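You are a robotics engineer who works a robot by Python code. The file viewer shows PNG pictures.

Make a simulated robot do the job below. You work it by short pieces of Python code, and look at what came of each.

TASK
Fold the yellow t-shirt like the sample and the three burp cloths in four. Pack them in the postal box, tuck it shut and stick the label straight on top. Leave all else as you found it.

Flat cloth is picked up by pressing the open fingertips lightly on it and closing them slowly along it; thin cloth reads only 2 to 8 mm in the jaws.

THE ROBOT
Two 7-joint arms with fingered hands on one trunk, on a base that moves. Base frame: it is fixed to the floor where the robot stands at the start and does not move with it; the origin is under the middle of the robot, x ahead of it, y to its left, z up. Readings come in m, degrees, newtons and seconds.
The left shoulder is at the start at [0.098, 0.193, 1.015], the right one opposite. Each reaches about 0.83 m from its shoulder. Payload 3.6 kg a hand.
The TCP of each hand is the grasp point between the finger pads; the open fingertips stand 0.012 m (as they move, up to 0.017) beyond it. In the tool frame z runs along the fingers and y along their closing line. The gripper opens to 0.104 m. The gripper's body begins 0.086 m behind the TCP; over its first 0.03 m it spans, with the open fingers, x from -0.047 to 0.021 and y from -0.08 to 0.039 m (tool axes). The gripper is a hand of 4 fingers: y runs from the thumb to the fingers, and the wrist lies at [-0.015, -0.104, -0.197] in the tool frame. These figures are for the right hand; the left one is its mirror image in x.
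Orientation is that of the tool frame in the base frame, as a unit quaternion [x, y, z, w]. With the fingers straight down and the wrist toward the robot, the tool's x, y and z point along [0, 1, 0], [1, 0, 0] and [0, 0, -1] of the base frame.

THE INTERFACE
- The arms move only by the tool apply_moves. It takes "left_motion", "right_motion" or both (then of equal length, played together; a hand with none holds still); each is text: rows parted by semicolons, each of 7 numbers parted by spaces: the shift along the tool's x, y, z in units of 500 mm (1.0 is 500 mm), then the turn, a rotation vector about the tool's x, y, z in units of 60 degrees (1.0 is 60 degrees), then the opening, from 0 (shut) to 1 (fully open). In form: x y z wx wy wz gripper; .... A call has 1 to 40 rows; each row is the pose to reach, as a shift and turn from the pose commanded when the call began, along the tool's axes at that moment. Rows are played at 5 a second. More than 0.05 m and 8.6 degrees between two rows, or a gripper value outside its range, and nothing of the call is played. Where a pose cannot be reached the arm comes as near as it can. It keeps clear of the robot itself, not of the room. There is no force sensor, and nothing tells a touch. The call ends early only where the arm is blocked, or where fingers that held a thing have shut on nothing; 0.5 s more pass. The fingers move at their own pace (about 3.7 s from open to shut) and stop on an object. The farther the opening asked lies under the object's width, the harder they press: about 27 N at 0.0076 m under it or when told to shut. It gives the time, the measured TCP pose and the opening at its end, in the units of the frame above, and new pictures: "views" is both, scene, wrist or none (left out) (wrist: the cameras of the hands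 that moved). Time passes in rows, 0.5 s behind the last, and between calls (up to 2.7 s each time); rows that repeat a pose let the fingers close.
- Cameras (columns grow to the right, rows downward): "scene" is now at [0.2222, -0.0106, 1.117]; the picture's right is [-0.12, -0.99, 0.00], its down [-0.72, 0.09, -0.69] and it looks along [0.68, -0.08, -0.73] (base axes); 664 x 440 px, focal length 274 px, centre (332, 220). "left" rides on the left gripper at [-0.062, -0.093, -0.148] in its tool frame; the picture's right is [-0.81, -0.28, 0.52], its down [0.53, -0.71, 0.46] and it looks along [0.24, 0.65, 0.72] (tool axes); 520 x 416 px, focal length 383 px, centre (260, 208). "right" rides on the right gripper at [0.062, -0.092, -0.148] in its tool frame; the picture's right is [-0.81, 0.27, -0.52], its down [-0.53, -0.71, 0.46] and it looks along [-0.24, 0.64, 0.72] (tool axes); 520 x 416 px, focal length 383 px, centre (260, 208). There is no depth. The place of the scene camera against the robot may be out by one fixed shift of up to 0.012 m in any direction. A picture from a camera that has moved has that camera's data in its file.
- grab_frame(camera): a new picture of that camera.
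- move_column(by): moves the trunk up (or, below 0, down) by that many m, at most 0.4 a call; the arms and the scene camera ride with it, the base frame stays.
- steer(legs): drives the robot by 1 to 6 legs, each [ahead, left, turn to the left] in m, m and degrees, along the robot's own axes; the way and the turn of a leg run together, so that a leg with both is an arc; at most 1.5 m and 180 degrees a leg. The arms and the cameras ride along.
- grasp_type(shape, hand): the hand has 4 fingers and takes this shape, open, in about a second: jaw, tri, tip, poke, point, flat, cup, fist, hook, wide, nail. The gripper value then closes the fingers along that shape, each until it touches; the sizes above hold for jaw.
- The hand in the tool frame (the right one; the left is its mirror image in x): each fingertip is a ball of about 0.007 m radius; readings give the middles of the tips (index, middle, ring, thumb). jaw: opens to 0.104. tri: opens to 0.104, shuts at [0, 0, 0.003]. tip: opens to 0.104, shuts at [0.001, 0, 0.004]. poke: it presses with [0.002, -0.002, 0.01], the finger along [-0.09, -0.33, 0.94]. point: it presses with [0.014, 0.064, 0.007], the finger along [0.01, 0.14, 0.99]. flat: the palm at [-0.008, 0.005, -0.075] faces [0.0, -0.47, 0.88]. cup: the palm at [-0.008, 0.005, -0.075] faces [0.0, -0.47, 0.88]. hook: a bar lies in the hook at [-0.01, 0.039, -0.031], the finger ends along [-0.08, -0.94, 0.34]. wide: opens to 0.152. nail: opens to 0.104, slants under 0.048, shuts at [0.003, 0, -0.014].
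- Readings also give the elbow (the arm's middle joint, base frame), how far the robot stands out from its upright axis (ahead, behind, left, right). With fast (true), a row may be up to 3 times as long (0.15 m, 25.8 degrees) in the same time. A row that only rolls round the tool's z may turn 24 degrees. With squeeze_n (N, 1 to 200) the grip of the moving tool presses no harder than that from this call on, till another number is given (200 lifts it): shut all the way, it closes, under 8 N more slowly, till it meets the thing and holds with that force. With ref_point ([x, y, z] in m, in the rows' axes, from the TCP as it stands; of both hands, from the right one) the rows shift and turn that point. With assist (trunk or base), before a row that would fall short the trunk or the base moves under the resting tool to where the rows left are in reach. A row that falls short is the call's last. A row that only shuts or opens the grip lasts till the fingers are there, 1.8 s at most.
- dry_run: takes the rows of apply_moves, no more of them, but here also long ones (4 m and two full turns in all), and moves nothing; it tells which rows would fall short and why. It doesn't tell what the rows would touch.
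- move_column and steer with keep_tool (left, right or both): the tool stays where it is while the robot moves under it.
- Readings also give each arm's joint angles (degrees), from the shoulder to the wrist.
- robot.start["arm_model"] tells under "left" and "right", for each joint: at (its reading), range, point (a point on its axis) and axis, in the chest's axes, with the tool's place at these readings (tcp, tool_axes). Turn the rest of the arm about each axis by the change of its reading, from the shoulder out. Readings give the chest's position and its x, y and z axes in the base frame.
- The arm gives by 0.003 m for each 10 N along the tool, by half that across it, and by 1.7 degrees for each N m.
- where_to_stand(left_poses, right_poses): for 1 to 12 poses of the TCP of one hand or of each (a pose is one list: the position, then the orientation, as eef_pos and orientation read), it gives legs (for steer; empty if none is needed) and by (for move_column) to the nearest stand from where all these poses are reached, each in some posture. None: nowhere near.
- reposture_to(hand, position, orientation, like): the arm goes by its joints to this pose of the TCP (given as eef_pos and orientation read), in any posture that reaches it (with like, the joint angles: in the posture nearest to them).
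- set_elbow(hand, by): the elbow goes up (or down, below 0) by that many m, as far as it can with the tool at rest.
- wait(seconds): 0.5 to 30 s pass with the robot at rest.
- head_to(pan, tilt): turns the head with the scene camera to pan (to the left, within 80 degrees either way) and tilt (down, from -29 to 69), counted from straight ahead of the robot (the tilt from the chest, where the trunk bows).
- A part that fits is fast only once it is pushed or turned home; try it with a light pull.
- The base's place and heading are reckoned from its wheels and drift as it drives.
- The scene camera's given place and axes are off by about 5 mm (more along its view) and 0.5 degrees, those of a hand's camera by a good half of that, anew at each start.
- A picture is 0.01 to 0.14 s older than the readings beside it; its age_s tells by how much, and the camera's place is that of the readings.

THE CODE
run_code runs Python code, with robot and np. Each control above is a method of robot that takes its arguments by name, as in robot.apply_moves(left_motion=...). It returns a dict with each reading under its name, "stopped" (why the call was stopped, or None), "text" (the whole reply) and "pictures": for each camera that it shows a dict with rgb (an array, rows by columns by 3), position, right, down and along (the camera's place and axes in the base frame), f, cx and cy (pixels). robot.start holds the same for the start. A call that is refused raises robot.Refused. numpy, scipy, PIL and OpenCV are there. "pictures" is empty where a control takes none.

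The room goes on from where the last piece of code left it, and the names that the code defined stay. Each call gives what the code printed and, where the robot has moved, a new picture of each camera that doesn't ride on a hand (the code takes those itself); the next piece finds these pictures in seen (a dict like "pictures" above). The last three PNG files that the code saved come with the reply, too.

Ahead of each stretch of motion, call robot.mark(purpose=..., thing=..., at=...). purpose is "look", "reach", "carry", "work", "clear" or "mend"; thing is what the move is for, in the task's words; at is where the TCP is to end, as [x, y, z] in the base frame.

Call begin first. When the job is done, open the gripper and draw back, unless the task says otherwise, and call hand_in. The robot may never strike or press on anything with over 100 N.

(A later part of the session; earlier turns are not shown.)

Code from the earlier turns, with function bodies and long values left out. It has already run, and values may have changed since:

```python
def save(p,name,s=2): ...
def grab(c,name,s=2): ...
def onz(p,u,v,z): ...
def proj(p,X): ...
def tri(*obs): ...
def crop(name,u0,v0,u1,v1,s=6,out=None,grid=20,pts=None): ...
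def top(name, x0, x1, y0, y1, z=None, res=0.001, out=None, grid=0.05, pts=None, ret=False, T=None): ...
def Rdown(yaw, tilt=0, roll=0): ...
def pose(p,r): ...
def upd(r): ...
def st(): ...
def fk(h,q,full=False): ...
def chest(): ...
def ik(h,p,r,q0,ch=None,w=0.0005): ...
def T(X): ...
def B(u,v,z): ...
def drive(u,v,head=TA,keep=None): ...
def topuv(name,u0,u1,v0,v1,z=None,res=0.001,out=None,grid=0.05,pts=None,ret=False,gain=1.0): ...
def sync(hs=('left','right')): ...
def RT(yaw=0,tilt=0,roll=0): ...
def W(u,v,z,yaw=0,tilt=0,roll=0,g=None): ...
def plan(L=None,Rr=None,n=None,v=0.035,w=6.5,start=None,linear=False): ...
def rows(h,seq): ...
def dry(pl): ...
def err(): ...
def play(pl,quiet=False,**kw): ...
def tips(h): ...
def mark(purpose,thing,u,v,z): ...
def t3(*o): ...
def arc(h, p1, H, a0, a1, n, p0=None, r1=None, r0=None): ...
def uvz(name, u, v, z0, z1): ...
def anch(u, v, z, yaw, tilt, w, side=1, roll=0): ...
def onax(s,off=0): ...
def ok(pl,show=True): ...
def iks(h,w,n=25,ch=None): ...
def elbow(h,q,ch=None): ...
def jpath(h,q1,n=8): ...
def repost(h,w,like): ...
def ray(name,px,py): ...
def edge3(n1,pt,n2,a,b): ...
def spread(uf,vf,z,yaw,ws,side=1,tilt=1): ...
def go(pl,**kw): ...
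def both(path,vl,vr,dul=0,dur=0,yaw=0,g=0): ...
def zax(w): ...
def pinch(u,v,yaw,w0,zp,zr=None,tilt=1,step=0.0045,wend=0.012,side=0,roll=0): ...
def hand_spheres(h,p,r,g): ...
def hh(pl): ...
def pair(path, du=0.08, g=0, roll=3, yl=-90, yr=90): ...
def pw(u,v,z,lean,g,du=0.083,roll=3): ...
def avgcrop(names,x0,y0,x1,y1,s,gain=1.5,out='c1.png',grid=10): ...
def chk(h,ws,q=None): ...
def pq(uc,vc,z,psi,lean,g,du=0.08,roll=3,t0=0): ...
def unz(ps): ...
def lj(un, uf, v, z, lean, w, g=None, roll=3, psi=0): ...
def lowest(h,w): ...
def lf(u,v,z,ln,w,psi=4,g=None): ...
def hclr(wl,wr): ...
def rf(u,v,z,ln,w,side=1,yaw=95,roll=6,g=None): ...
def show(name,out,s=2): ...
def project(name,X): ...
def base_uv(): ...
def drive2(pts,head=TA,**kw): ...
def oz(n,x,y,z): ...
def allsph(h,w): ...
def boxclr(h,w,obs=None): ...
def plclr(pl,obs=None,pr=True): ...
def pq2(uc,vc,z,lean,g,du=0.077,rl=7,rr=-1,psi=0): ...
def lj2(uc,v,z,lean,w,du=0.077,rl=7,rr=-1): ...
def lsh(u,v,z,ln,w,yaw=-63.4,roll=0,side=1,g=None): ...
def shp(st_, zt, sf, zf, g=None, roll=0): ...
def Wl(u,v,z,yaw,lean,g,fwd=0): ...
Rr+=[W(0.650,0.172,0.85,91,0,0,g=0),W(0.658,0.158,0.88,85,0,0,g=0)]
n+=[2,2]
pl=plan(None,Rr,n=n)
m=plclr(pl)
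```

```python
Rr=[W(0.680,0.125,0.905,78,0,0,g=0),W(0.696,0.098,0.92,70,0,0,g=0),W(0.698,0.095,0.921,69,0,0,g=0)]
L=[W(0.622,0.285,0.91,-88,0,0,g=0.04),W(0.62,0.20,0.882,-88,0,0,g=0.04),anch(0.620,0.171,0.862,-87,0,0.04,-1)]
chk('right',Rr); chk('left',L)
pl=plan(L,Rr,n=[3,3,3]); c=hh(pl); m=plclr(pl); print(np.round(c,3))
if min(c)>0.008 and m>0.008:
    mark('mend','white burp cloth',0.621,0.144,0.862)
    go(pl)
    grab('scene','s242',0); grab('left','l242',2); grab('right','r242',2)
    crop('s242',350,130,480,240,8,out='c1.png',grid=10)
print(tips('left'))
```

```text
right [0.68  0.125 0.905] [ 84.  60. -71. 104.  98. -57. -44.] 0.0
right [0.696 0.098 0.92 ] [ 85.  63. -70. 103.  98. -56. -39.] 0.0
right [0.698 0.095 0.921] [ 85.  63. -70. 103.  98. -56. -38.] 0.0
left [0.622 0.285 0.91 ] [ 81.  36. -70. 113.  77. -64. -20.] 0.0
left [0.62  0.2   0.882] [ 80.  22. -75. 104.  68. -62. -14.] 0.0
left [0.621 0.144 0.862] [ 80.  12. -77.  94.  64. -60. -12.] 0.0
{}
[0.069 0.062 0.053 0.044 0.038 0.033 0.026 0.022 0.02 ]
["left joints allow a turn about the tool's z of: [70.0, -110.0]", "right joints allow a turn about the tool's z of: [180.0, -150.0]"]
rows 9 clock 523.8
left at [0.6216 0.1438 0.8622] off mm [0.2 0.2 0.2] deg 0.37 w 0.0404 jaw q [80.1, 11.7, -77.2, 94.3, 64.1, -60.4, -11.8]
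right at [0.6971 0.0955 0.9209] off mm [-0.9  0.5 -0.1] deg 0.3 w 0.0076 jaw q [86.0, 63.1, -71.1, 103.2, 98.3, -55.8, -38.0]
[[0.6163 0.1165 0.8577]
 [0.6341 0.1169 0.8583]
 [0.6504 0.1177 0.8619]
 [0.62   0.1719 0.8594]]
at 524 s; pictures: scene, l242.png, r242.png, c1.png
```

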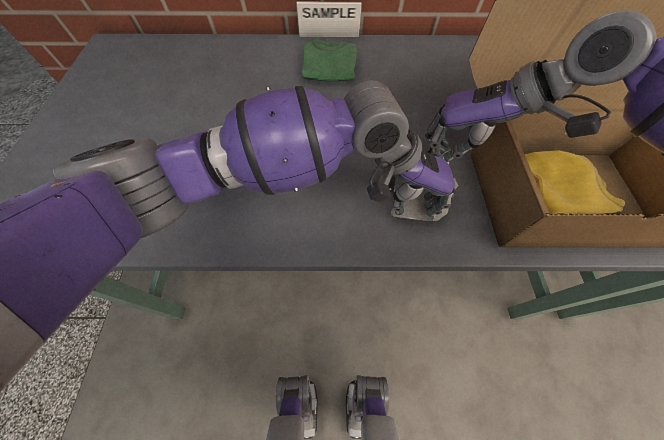

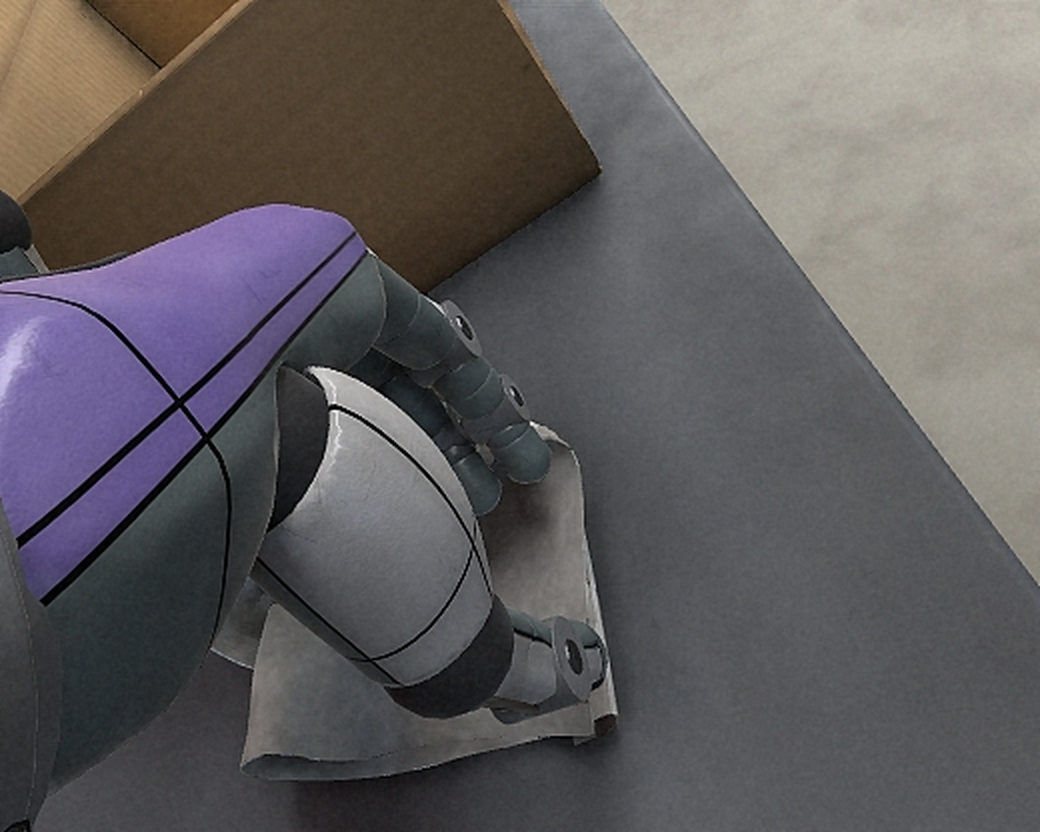

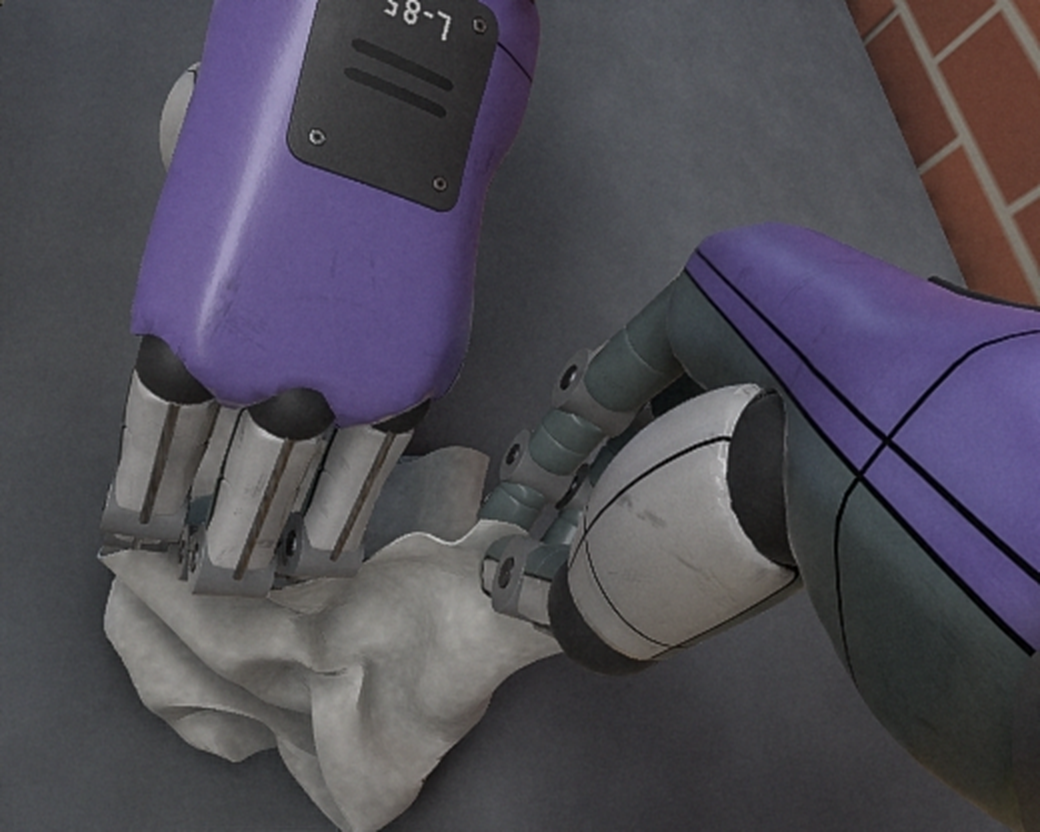

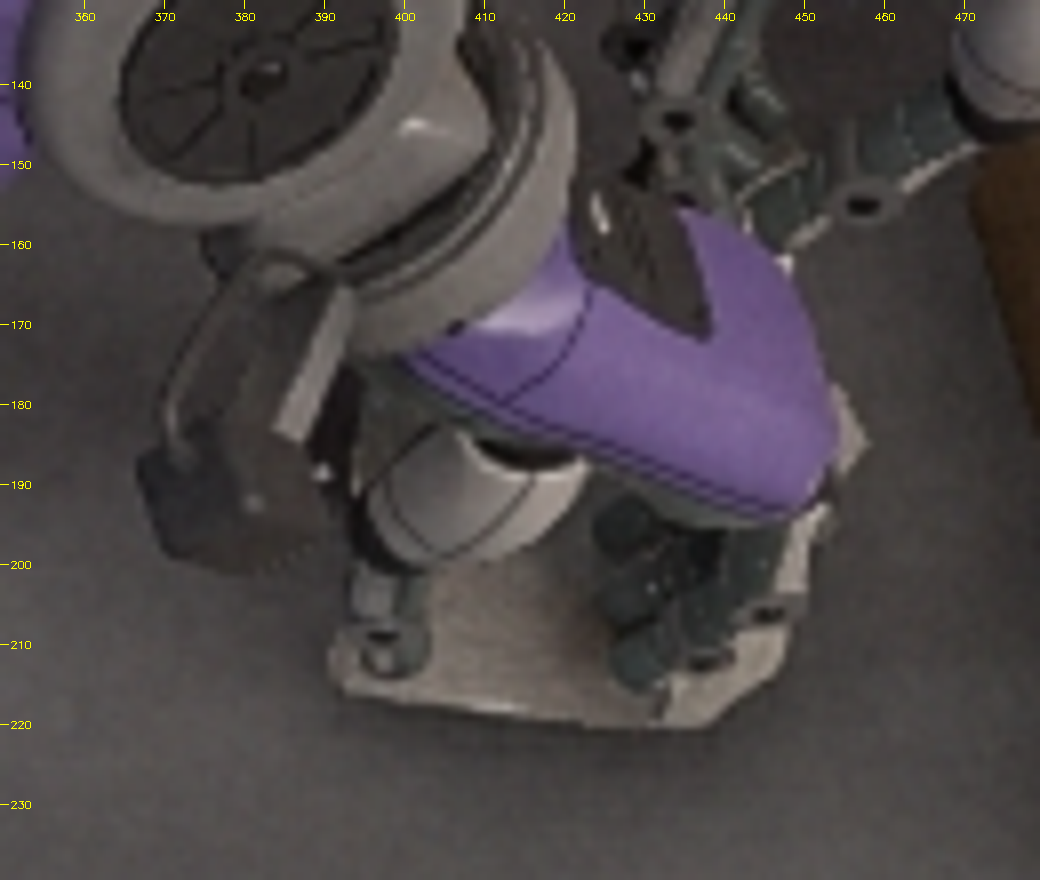

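```python
for i in range(5): grab('left','l242_%d'%i,0); grab('scene','s242_%d'%i,0)
avgcrop(['l242_%d'%i for i in range(5)],210,200,330,400,6,gain=1.6,out='c1.png',grid=10)
avgcrop(['s242_%d'%i for i in range(5)],380,190,460,230,14,gain=1.6,out='c2.png',grid=10)
for p in [(297,358),(308,360),(298,368),(287,371),(296,300),(290,230),(284,220)]:
    print(p,[np.round(oz('l242',*p,z),4).tolist() for z in (0.825,0.832,0.84)])
for p in [(392.5,216),(390.5,212),(412,218),(432,220),(438,220)]:
    print(p,[np.round(oz('s242',*p,z),4).tolist() for z in (0.825,0.832,0.84)])
```

```text
(297, 358) [[0.6303, 0.171, 0.825], [0.6275, 0.1733, 0.832], [0.6242, 0.176, 0.84]]
(308, 360) [[0.6249, 0.1741, 0.825], [0.6222, 0.1763, 0.832], [0.6192, 0.1789, 0.84]]
(298, 368) [[0.6314, 0.1757, 0.825], [0.6285, 0.1778, 0.832], [0.6251, 0.1803, 0.84]]
(287, 371) [[0.6376, 0.1748, 0.825], [0.6345, 0.177, 0.832], [0.6309, 0.1795, 0.84]]
(296, 300) [[0.6209, 0.1422, 0.825], [0.6184, 0.1456, 0.832], [0.6156, 0.1495, 0.84]]
(290, 230) [[0.6103, 0.099, 0.825], [0.6082, 0.104, 0.832], [0.6058, 0.1098, 0.84]]
(284, 220) [[0.6117, 0.09, 0.825], [0.6096, 0.0954, 0.832], [0.6071, 0.1015, 0.84]]
(392.5, 216) [[0.6324, 0.1754, 0.825], [0.6286, 0.1772, 0.832], [0.6242, 0.1792, 0.84]]
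(390.5, 212) [[0.6415, 0.1785, 0.825], [0.6375, 0.1802, 0.832], [0.6329, 0.1821, 0.84]]
(412, 218) [[0.6279, 0.1376, 0.825], [0.6241, 0.1399, 0.832], [0.6198, 0.1426, 0.84]]
(432, 220) [[0.6235, 0.0991, 0.825], [0.6198, 0.102, 0.832], [0.6155, 0.1053, 0.84]]
(438, 220) [[0.6235, 0.0873, 0.825], [0.6198, 0.0904, 0.832], [0.6155, 0.0939, 0.84]]
at 524 s; pictures: c1.png, c2.png
```

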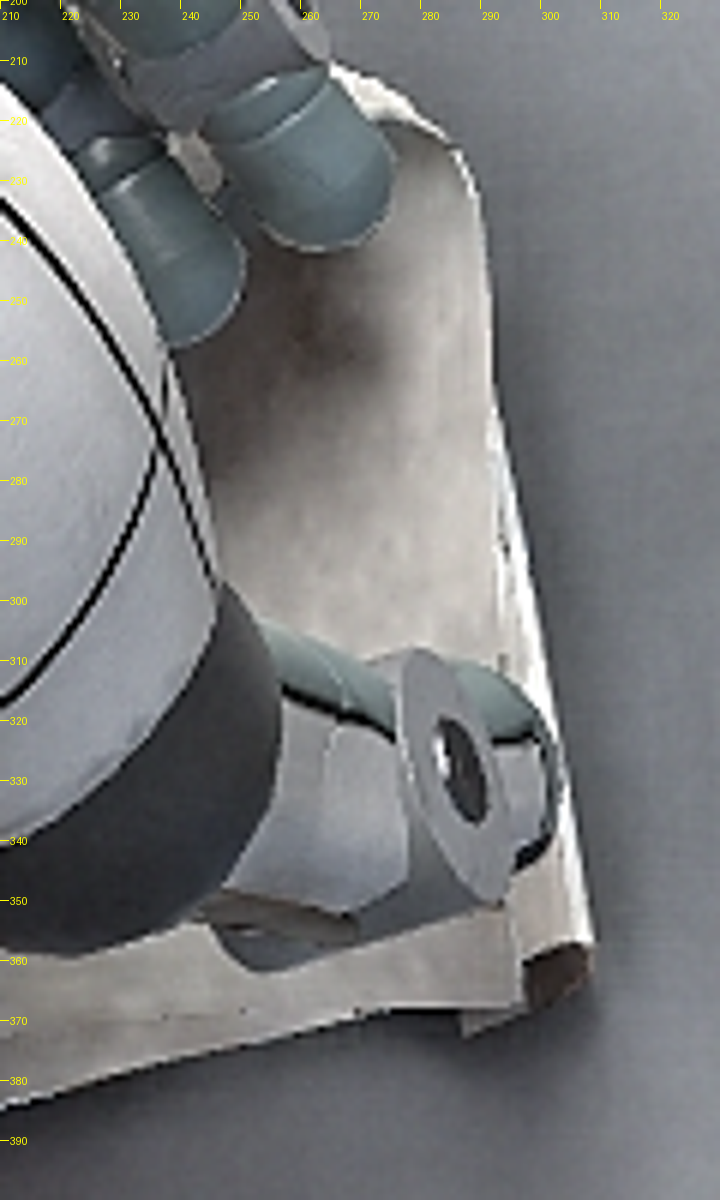

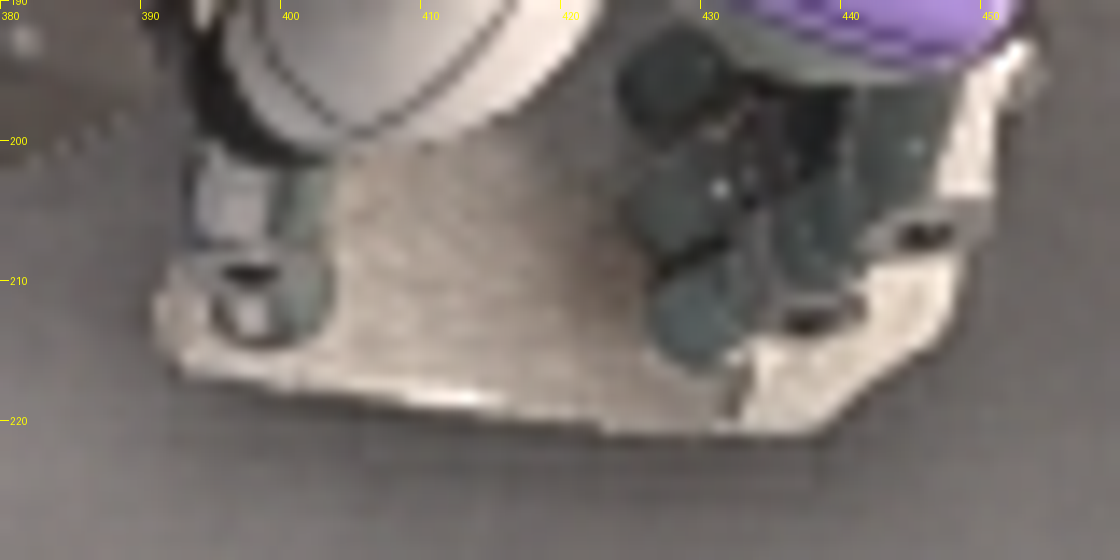

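```python
for yl in (-95,-100,-105):
  for yr,ur,vr,zr in ((69,0.698,0.095,0.921),(60,0.70,0.093,0.922),(50,0.70,0.093,0.922),(60,0.705,0.095,0.922)):
    r_=W(ur,vr,zr,yr,0,0,g=0)
    print(yl,yr,ur,[hclr(anch(0.641,0.170,z,yl,0,w,-1),r_)[0] for z,w in ((0.86,0.04),(0.8345,0.04),(0.836,0.0),(0.88,0))])
chk('left',[anch(0.641,0.170,0.8345,-100,0,0.04,-1)])
```

```text
-95 69 0.698 [0.009, 0.006, 0.011, 0.008]
-95 60 0.7 [0.01, 0.01, 0.017, 0.016]
-95 50 0.7 [0.007, 0.012, 0.021, 0.02]
-95 60 0.705 [0.013, 0.015, 0.021, 0.02]
-100 69 0.698 [0.012, 0.012, 0.013, 0.011]
-100 60 0.7 [0.014, 0.016, 0.019, 0.018]
-100 50 0.7 [0.011, 0.016, 0.022, 0.022]
-100 60 0.705 [0.017, 0.021, 0.023, 0.023]
-105 69 0.698 [0.015, 0.015, 0.015, 0.013]
-105 60 0.7 [0.018, 0.021, 0.021, 0.021]
-105 50 0.7 [0.014, 0.019, 0.024, 0.025]
-105 60 0.705 [0.02, 0.024, 0.025, 0.025]
left [0.636 0.143 0.834] [ 79.   8. -76.  81.  76. -61. -37.] 0.0
at 524 s; pictures: none, as the robot has not moved
```

```python
yl=-100; tu,tv=0.642,0.169
L=[anch(0.640,0.170,0.853,yl+1,0,0.04,-1),anch(tu,tv,0.8338,yl,-1,0.04,-1)]; n=[3,2]
for w in (0.035,0.030,0.0255,0.021,0.0165,0.012):
    L.append(anch(tu,tv,0.8338,yl,-1,w,-1)); n.append(1)
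L+=[anch(tu,tv,0.835,yl,-1,0.006,-1),anch(tu,tv,0.836,yl,-1,0,-1),anch(tu,tv,0.836,yl,-1,0,-1)]; n+=[1,1,1]
L+=[W(0.638,0.166,0.855,-96,0,0,g=0),W(0.634,0.185,0.885,-85,0,0,g=0)]; n+=[2,2]
Rr=[W(0.699,0.094,0.921,62,0,0,g=0)]*(len(L)-1)+[W(0.695,0.09,0.925,55,0,0,g=0)]
pl=plan(L,Rr,n=n); c=hh(pl); m=plclr(pl); print(np.round(c,3))
if min(c)>0.008 and m>0.008:
    mark('mend','white burp cloth',0.634,0.185,0.885)
    go(pl,squeeze_n=14)
    grab('scene','s243',0); grab('left','l243',2); grab('right','r243',2)
    crop('s243',350,130,480,240,8,out='c1.png',grid=10)
```

```text
{('right', 'lid'): (0.035, 2)}
[0.017 0.014 0.014 0.014 0.013 0.013 0.013 0.013 0.013 0.013 0.014 0.014
 0.015 0.015 0.016 0.018 0.022 0.032]
["left joints allow a turn about the tool's z of: [120.0, -100.0]", "right joints allow a turn about the tool's z of: [160.0, -170.0]"]
rows 18 clock 528.0
left at [0.634  0.1852 0.8854] off mm [-0.   0.2  0.4] deg 0.49 w 0.0089 jaw q [81.7, 19.0, -75.2, 100.6, 66.6, -61.5, -10.6]
right at [0.6944 0.0907 0.925 ] off mm [-0.6  0.7  0. ] deg 0.22 w 0.0076 jaw q [85.2, 66.9, -71.6, 110.0, 87.3, -50.3, -17.5]
at 529 s; pictures: scene, l243.png, r243.png, c1.png
```

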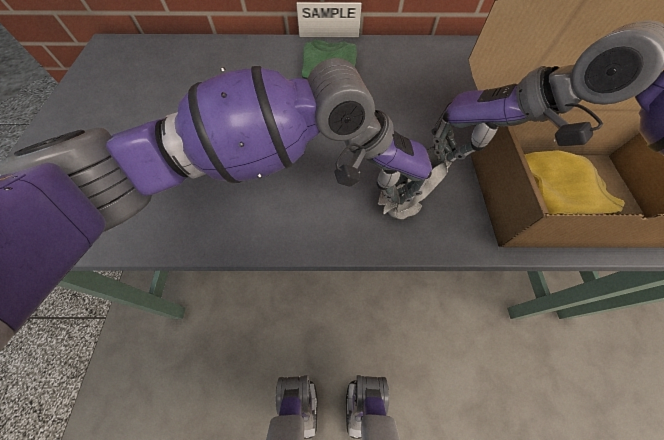

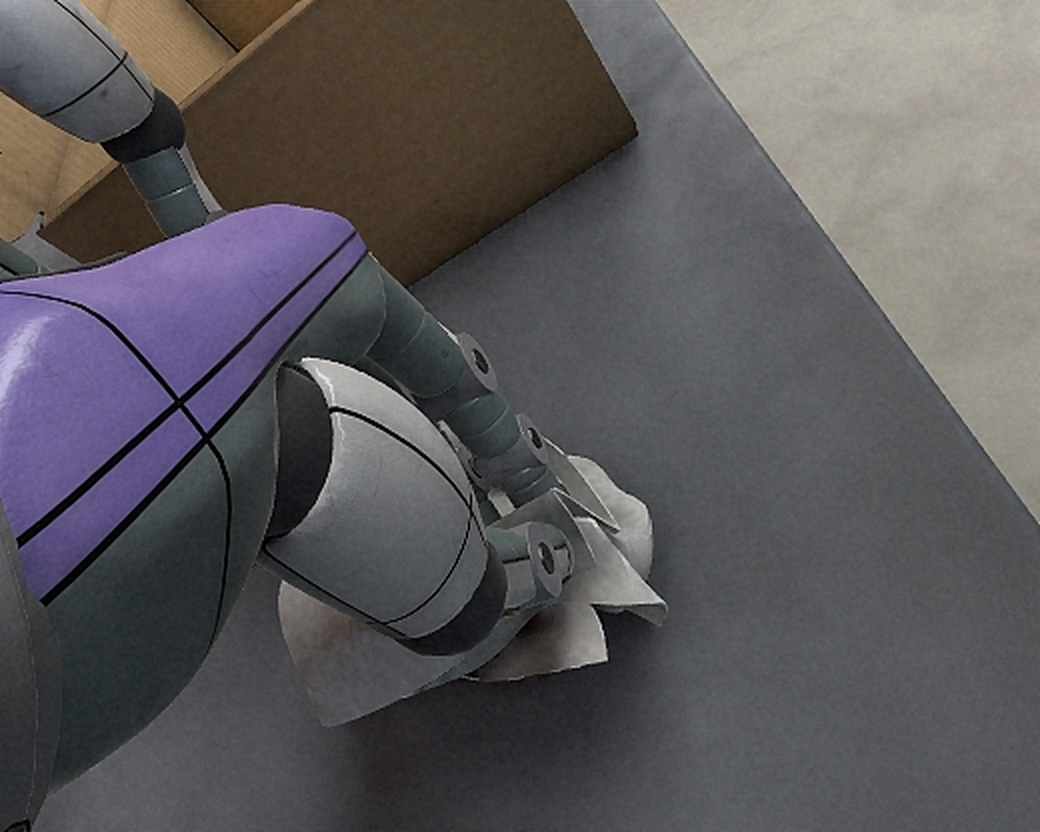

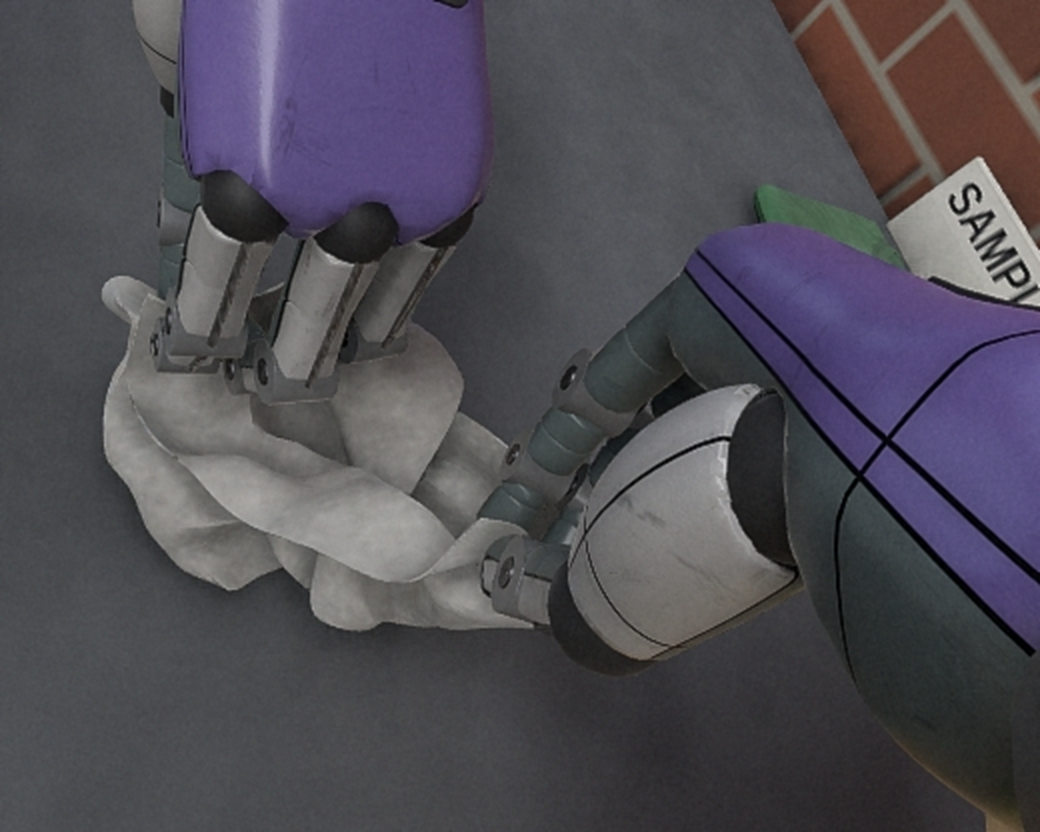

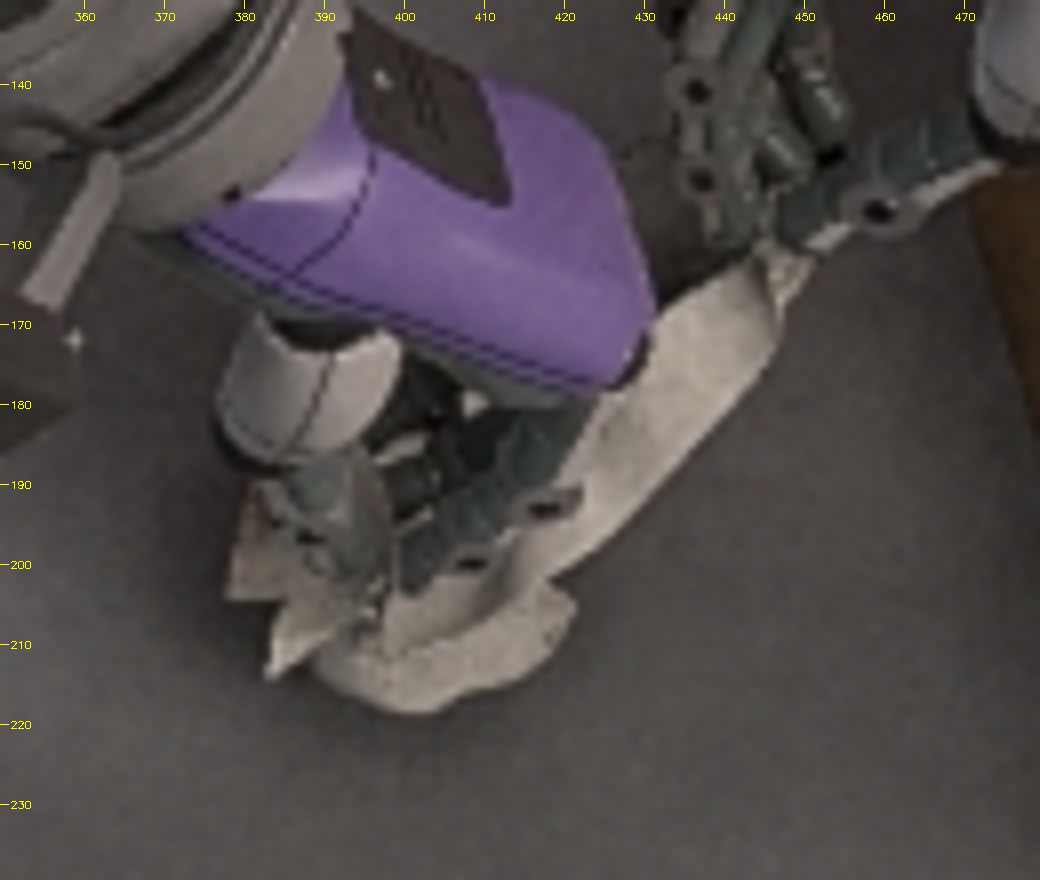

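```python
for i in range(5): grab('left','l243_%d'%i,0); grab('right','r243_%d'%i,0)
avgcrop(['l243_%d'%i for i in range(5)],220,200,350,350,8,gain=1.4,out='c1.png',grid=10)
avgcrop(['r243_%d'%i for i in range(5)],40,120,200,310,6,gain=1.8,out='c2.png',grid=10)
print('c3',t3(('l243',332,312),('s243',383,214)))
print('c4',t3(('l243',303,330),('s243',378,204)))
```

```text
c3 (array([0.6114, 0.2041, 0.8685]), [0.0018, 0.0018])
c4 (array([0.6187, 0.2156, 0.8912]), [0.0015, 0.0015])
at 531 s; pictures: c1.png, c2.png
```

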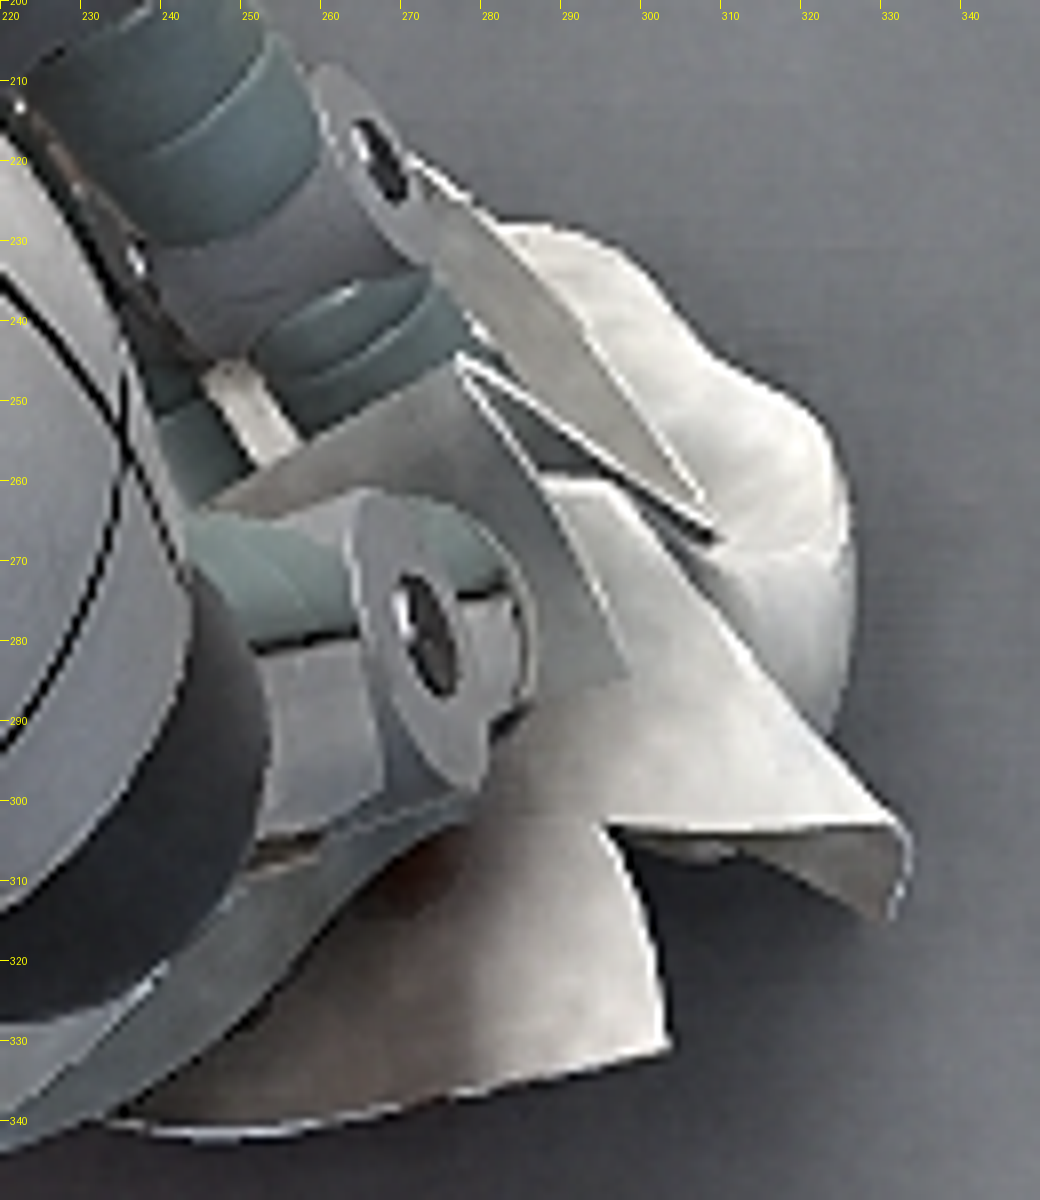

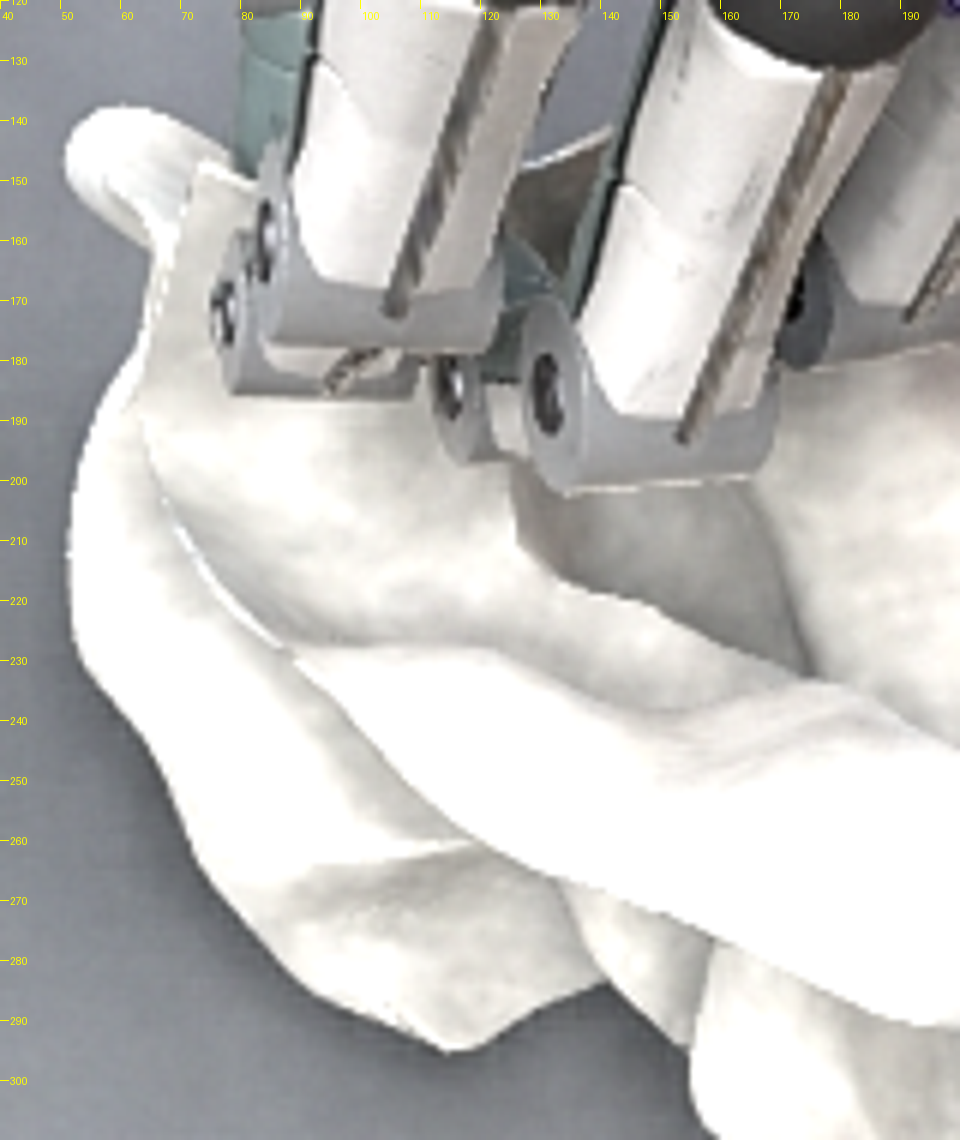

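```python
L=[W(0.648,0.26,0.94,-70,0,0,g=0),W(0.672,0.345,1.01,-45,0,0,g=0)]
Rr=[W(0.688,0.12,0.96,42,0,0,g=0),W(0.68,0.17,1.01,25,0,0,g=0)]
chk('left',L);chk('right',Rr)
pl=plan(L,Rr,n=[4,5]); c=hh(pl); m=plclr(pl); print(np.round(c,3))
if min(c)>0.008 and m>0.008:
    mark('mend','white burp cloth',0.672,0.345,1.01)
    go(pl)
    grab('scene','s244',0); grab('left','l244',2); grab('right','r244',2)
    crop('s244',260,100,460,240,6,out='c1.png',grid=10)
```

```text
left [0.648 0.26  0.94 ] [ 84.  32. -69. 114.  65. -67.   5.] 0.0
left [0.672 0.345 1.01 ] [ 88.  44. -60. 124.  62. -76.  28.] 0.0
right [0.688 0.12  0.96 ] [ 87.  66. -69. 120.  71. -56.  13.] 0.0
right [0.68 0.17 1.01] [ 93.  57. -67. 129.  58. -75.  46.] 0.0
{('right', 'lid'): (0.039, 0)}
[0.04  0.05  0.061 0.072 0.08  0.085 0.091 0.098 0.104]
["left joints allow a turn about the tool's z of: [200.0, -160.0]", "right joints allow a turn about the tool's z of: [120.0, -210.0]"]
rows 9 clock 533.3
left at [0.6721 0.3453 1.0104] off mm [0.1 0.3 0.4] deg 0.26 w 0.0058 jaw q [88.2, 43.8, -60.6, 124.2, 62.6, -76.0, 28.0]
right at [0.6795 0.171  1.0105] off mm [-0.5  1.   0.5] deg 0.15 w 0.0075 jaw q [95.7, 56.8, -69.6, 129.2, 58.8, -73.9, 46.8]
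at 534 s; pictures: scene, l244.png, r244.png, c1.png
```

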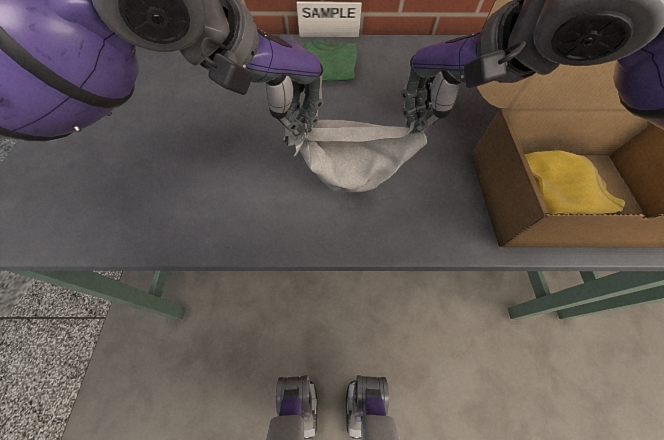

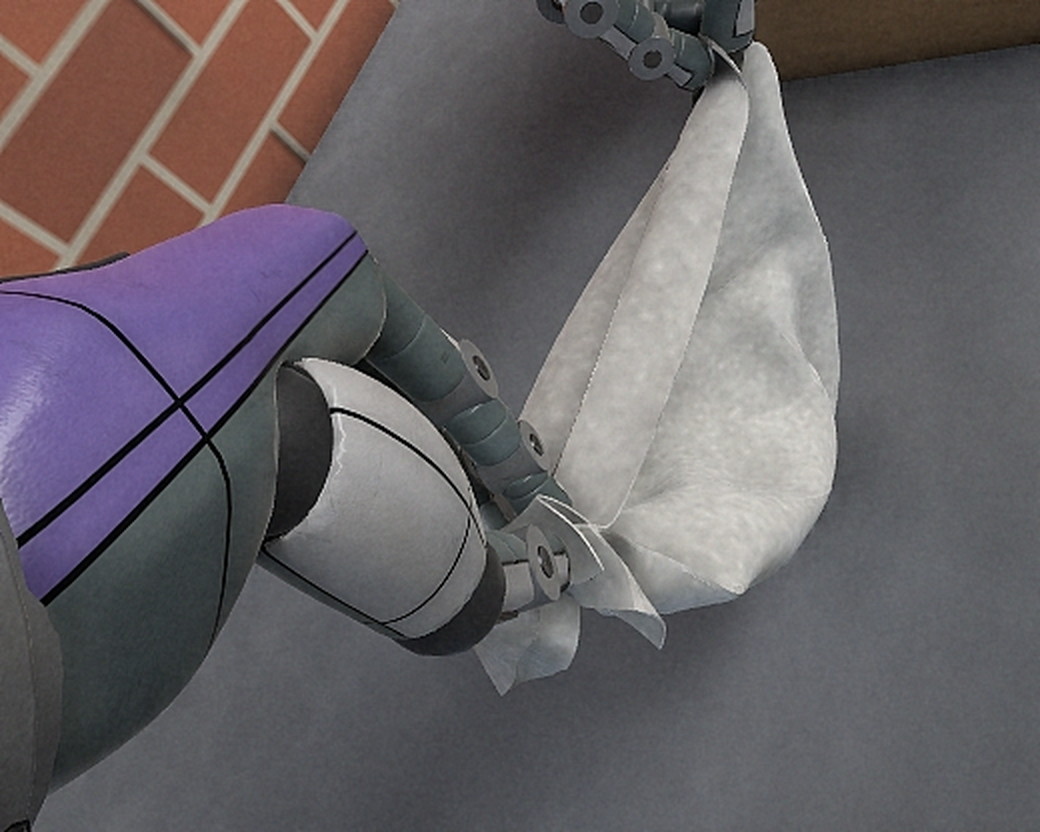

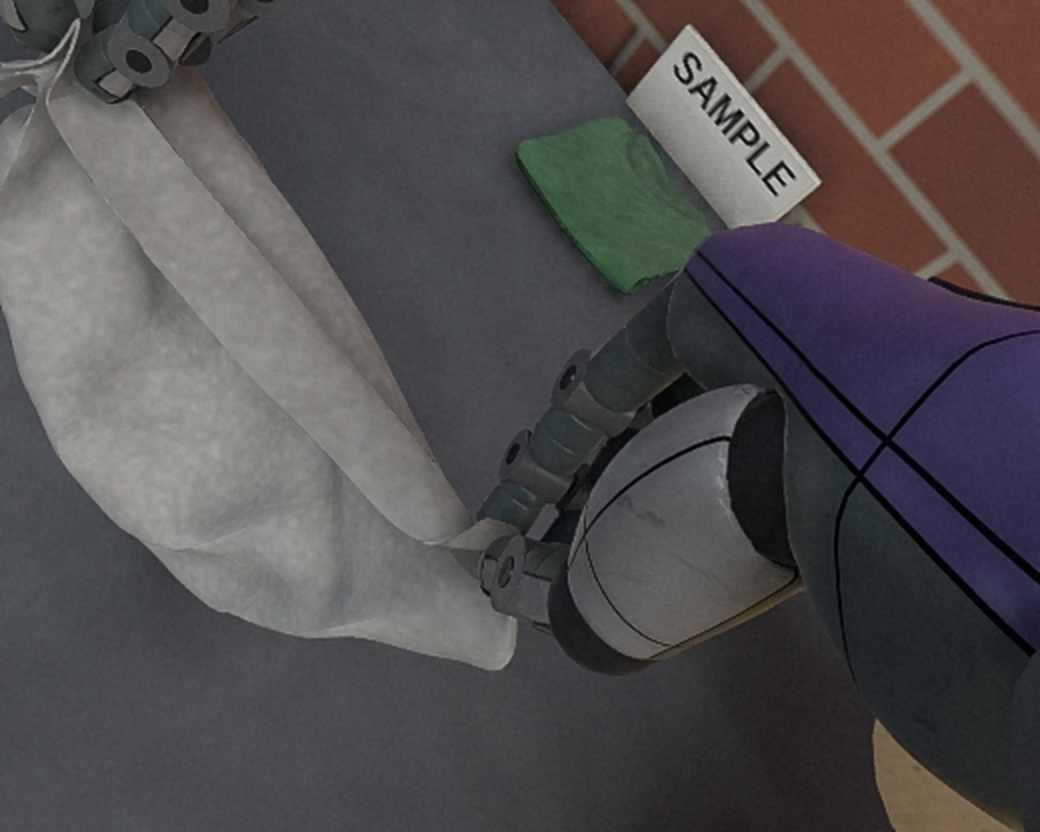

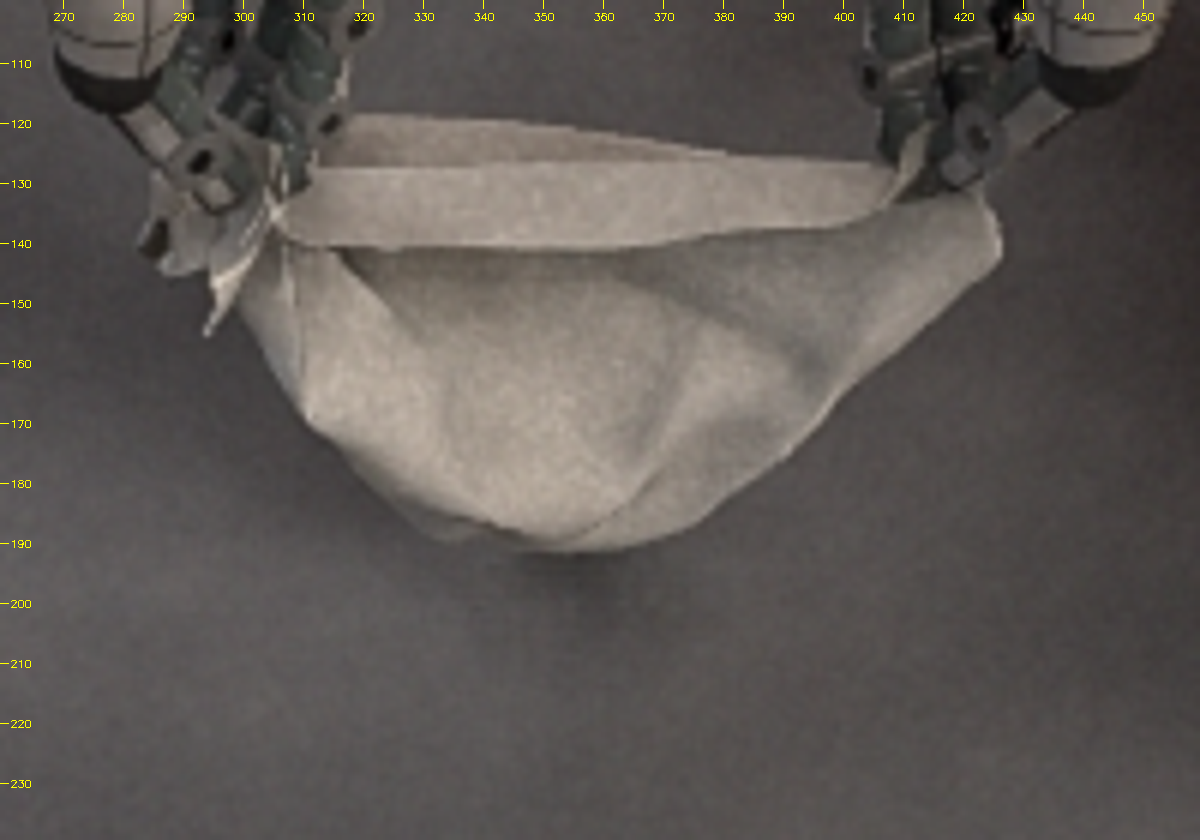

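```python
L=[W(0.685,0.36,1.035,-52,3,0,g=0.014),W(0.69,0.378,1.055,-60,5,0,g=0.03),W(0.67,0.45,1.03,-78,8,0,g=0.044)]
Rr=[W(0.695,0.205,1.06,22,8,0,g=0),W(0.71,0.235,1.11,20,16,0,g=0),W(0.72,0.25,1.145,20,22,0,g=0)]
chk('left',L);chk('right',Rr)
pl=plan(L,Rr,n=[3,3,4]); c=hh(pl); m=plclr(pl); print(np.round(c,3))
if min(c)>0.008 and m>0.008:
    mark('mend','white burp cloth',0.72,0.25,1.145)
    go(pl)
    grab('scene','s245',2); grab('left','l245',2); grab('right','r245',2)
```

```text
left [0.685 0.36  1.035] [ 89.  47. -57. 121.  72. -72.  15.] 0.0
left [0.69  0.378 1.055] [ 89.  50. -53. 117.  82. -71.   1.] 0.0
left [0.67 0.45 1.03] [ 78.  59. -44. 111. 104. -71. -36.] 0.0
right [0.695 0.205 1.06 ] [100.  51. -67. 131.  54. -78.  55.] 0.0
right [0.71  0.235 1.11 ] [104.  46. -66. 131.  49. -82.  61.] 0.0
right [0.72  0.25  1.145] [106.  43. -64. 131.  46. -82.  62.] 0.0
{}
[0.096 0.09  0.086 0.08  0.075 0.074 0.081 0.096 0.118 0.145]
["left joints allow a turn about the tool's z of: [150.0, -180.0]", "right joints allow a turn about the tool's z of: [100.0, -230.0]"]
rows 10 clock 536.1
left at [0.67   0.4503 1.0301] off mm [-0.   0.3  0.1] deg 0.41 w 0.0409 jaw q [80.7, 60.9, -47.8, 111.3, 105.1, -69.1, -36.3]
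right at [0.7192 0.2509 1.1448] off mm [-0.8  0.9 -0.2] deg 0.28 w 0.005 jaw q [106.2, 42.9, -64.1, 130.8, 45.9, -82.6, 62.1]
at 538 s; pictures: scene, s245.png, l245.png, r245.png
```

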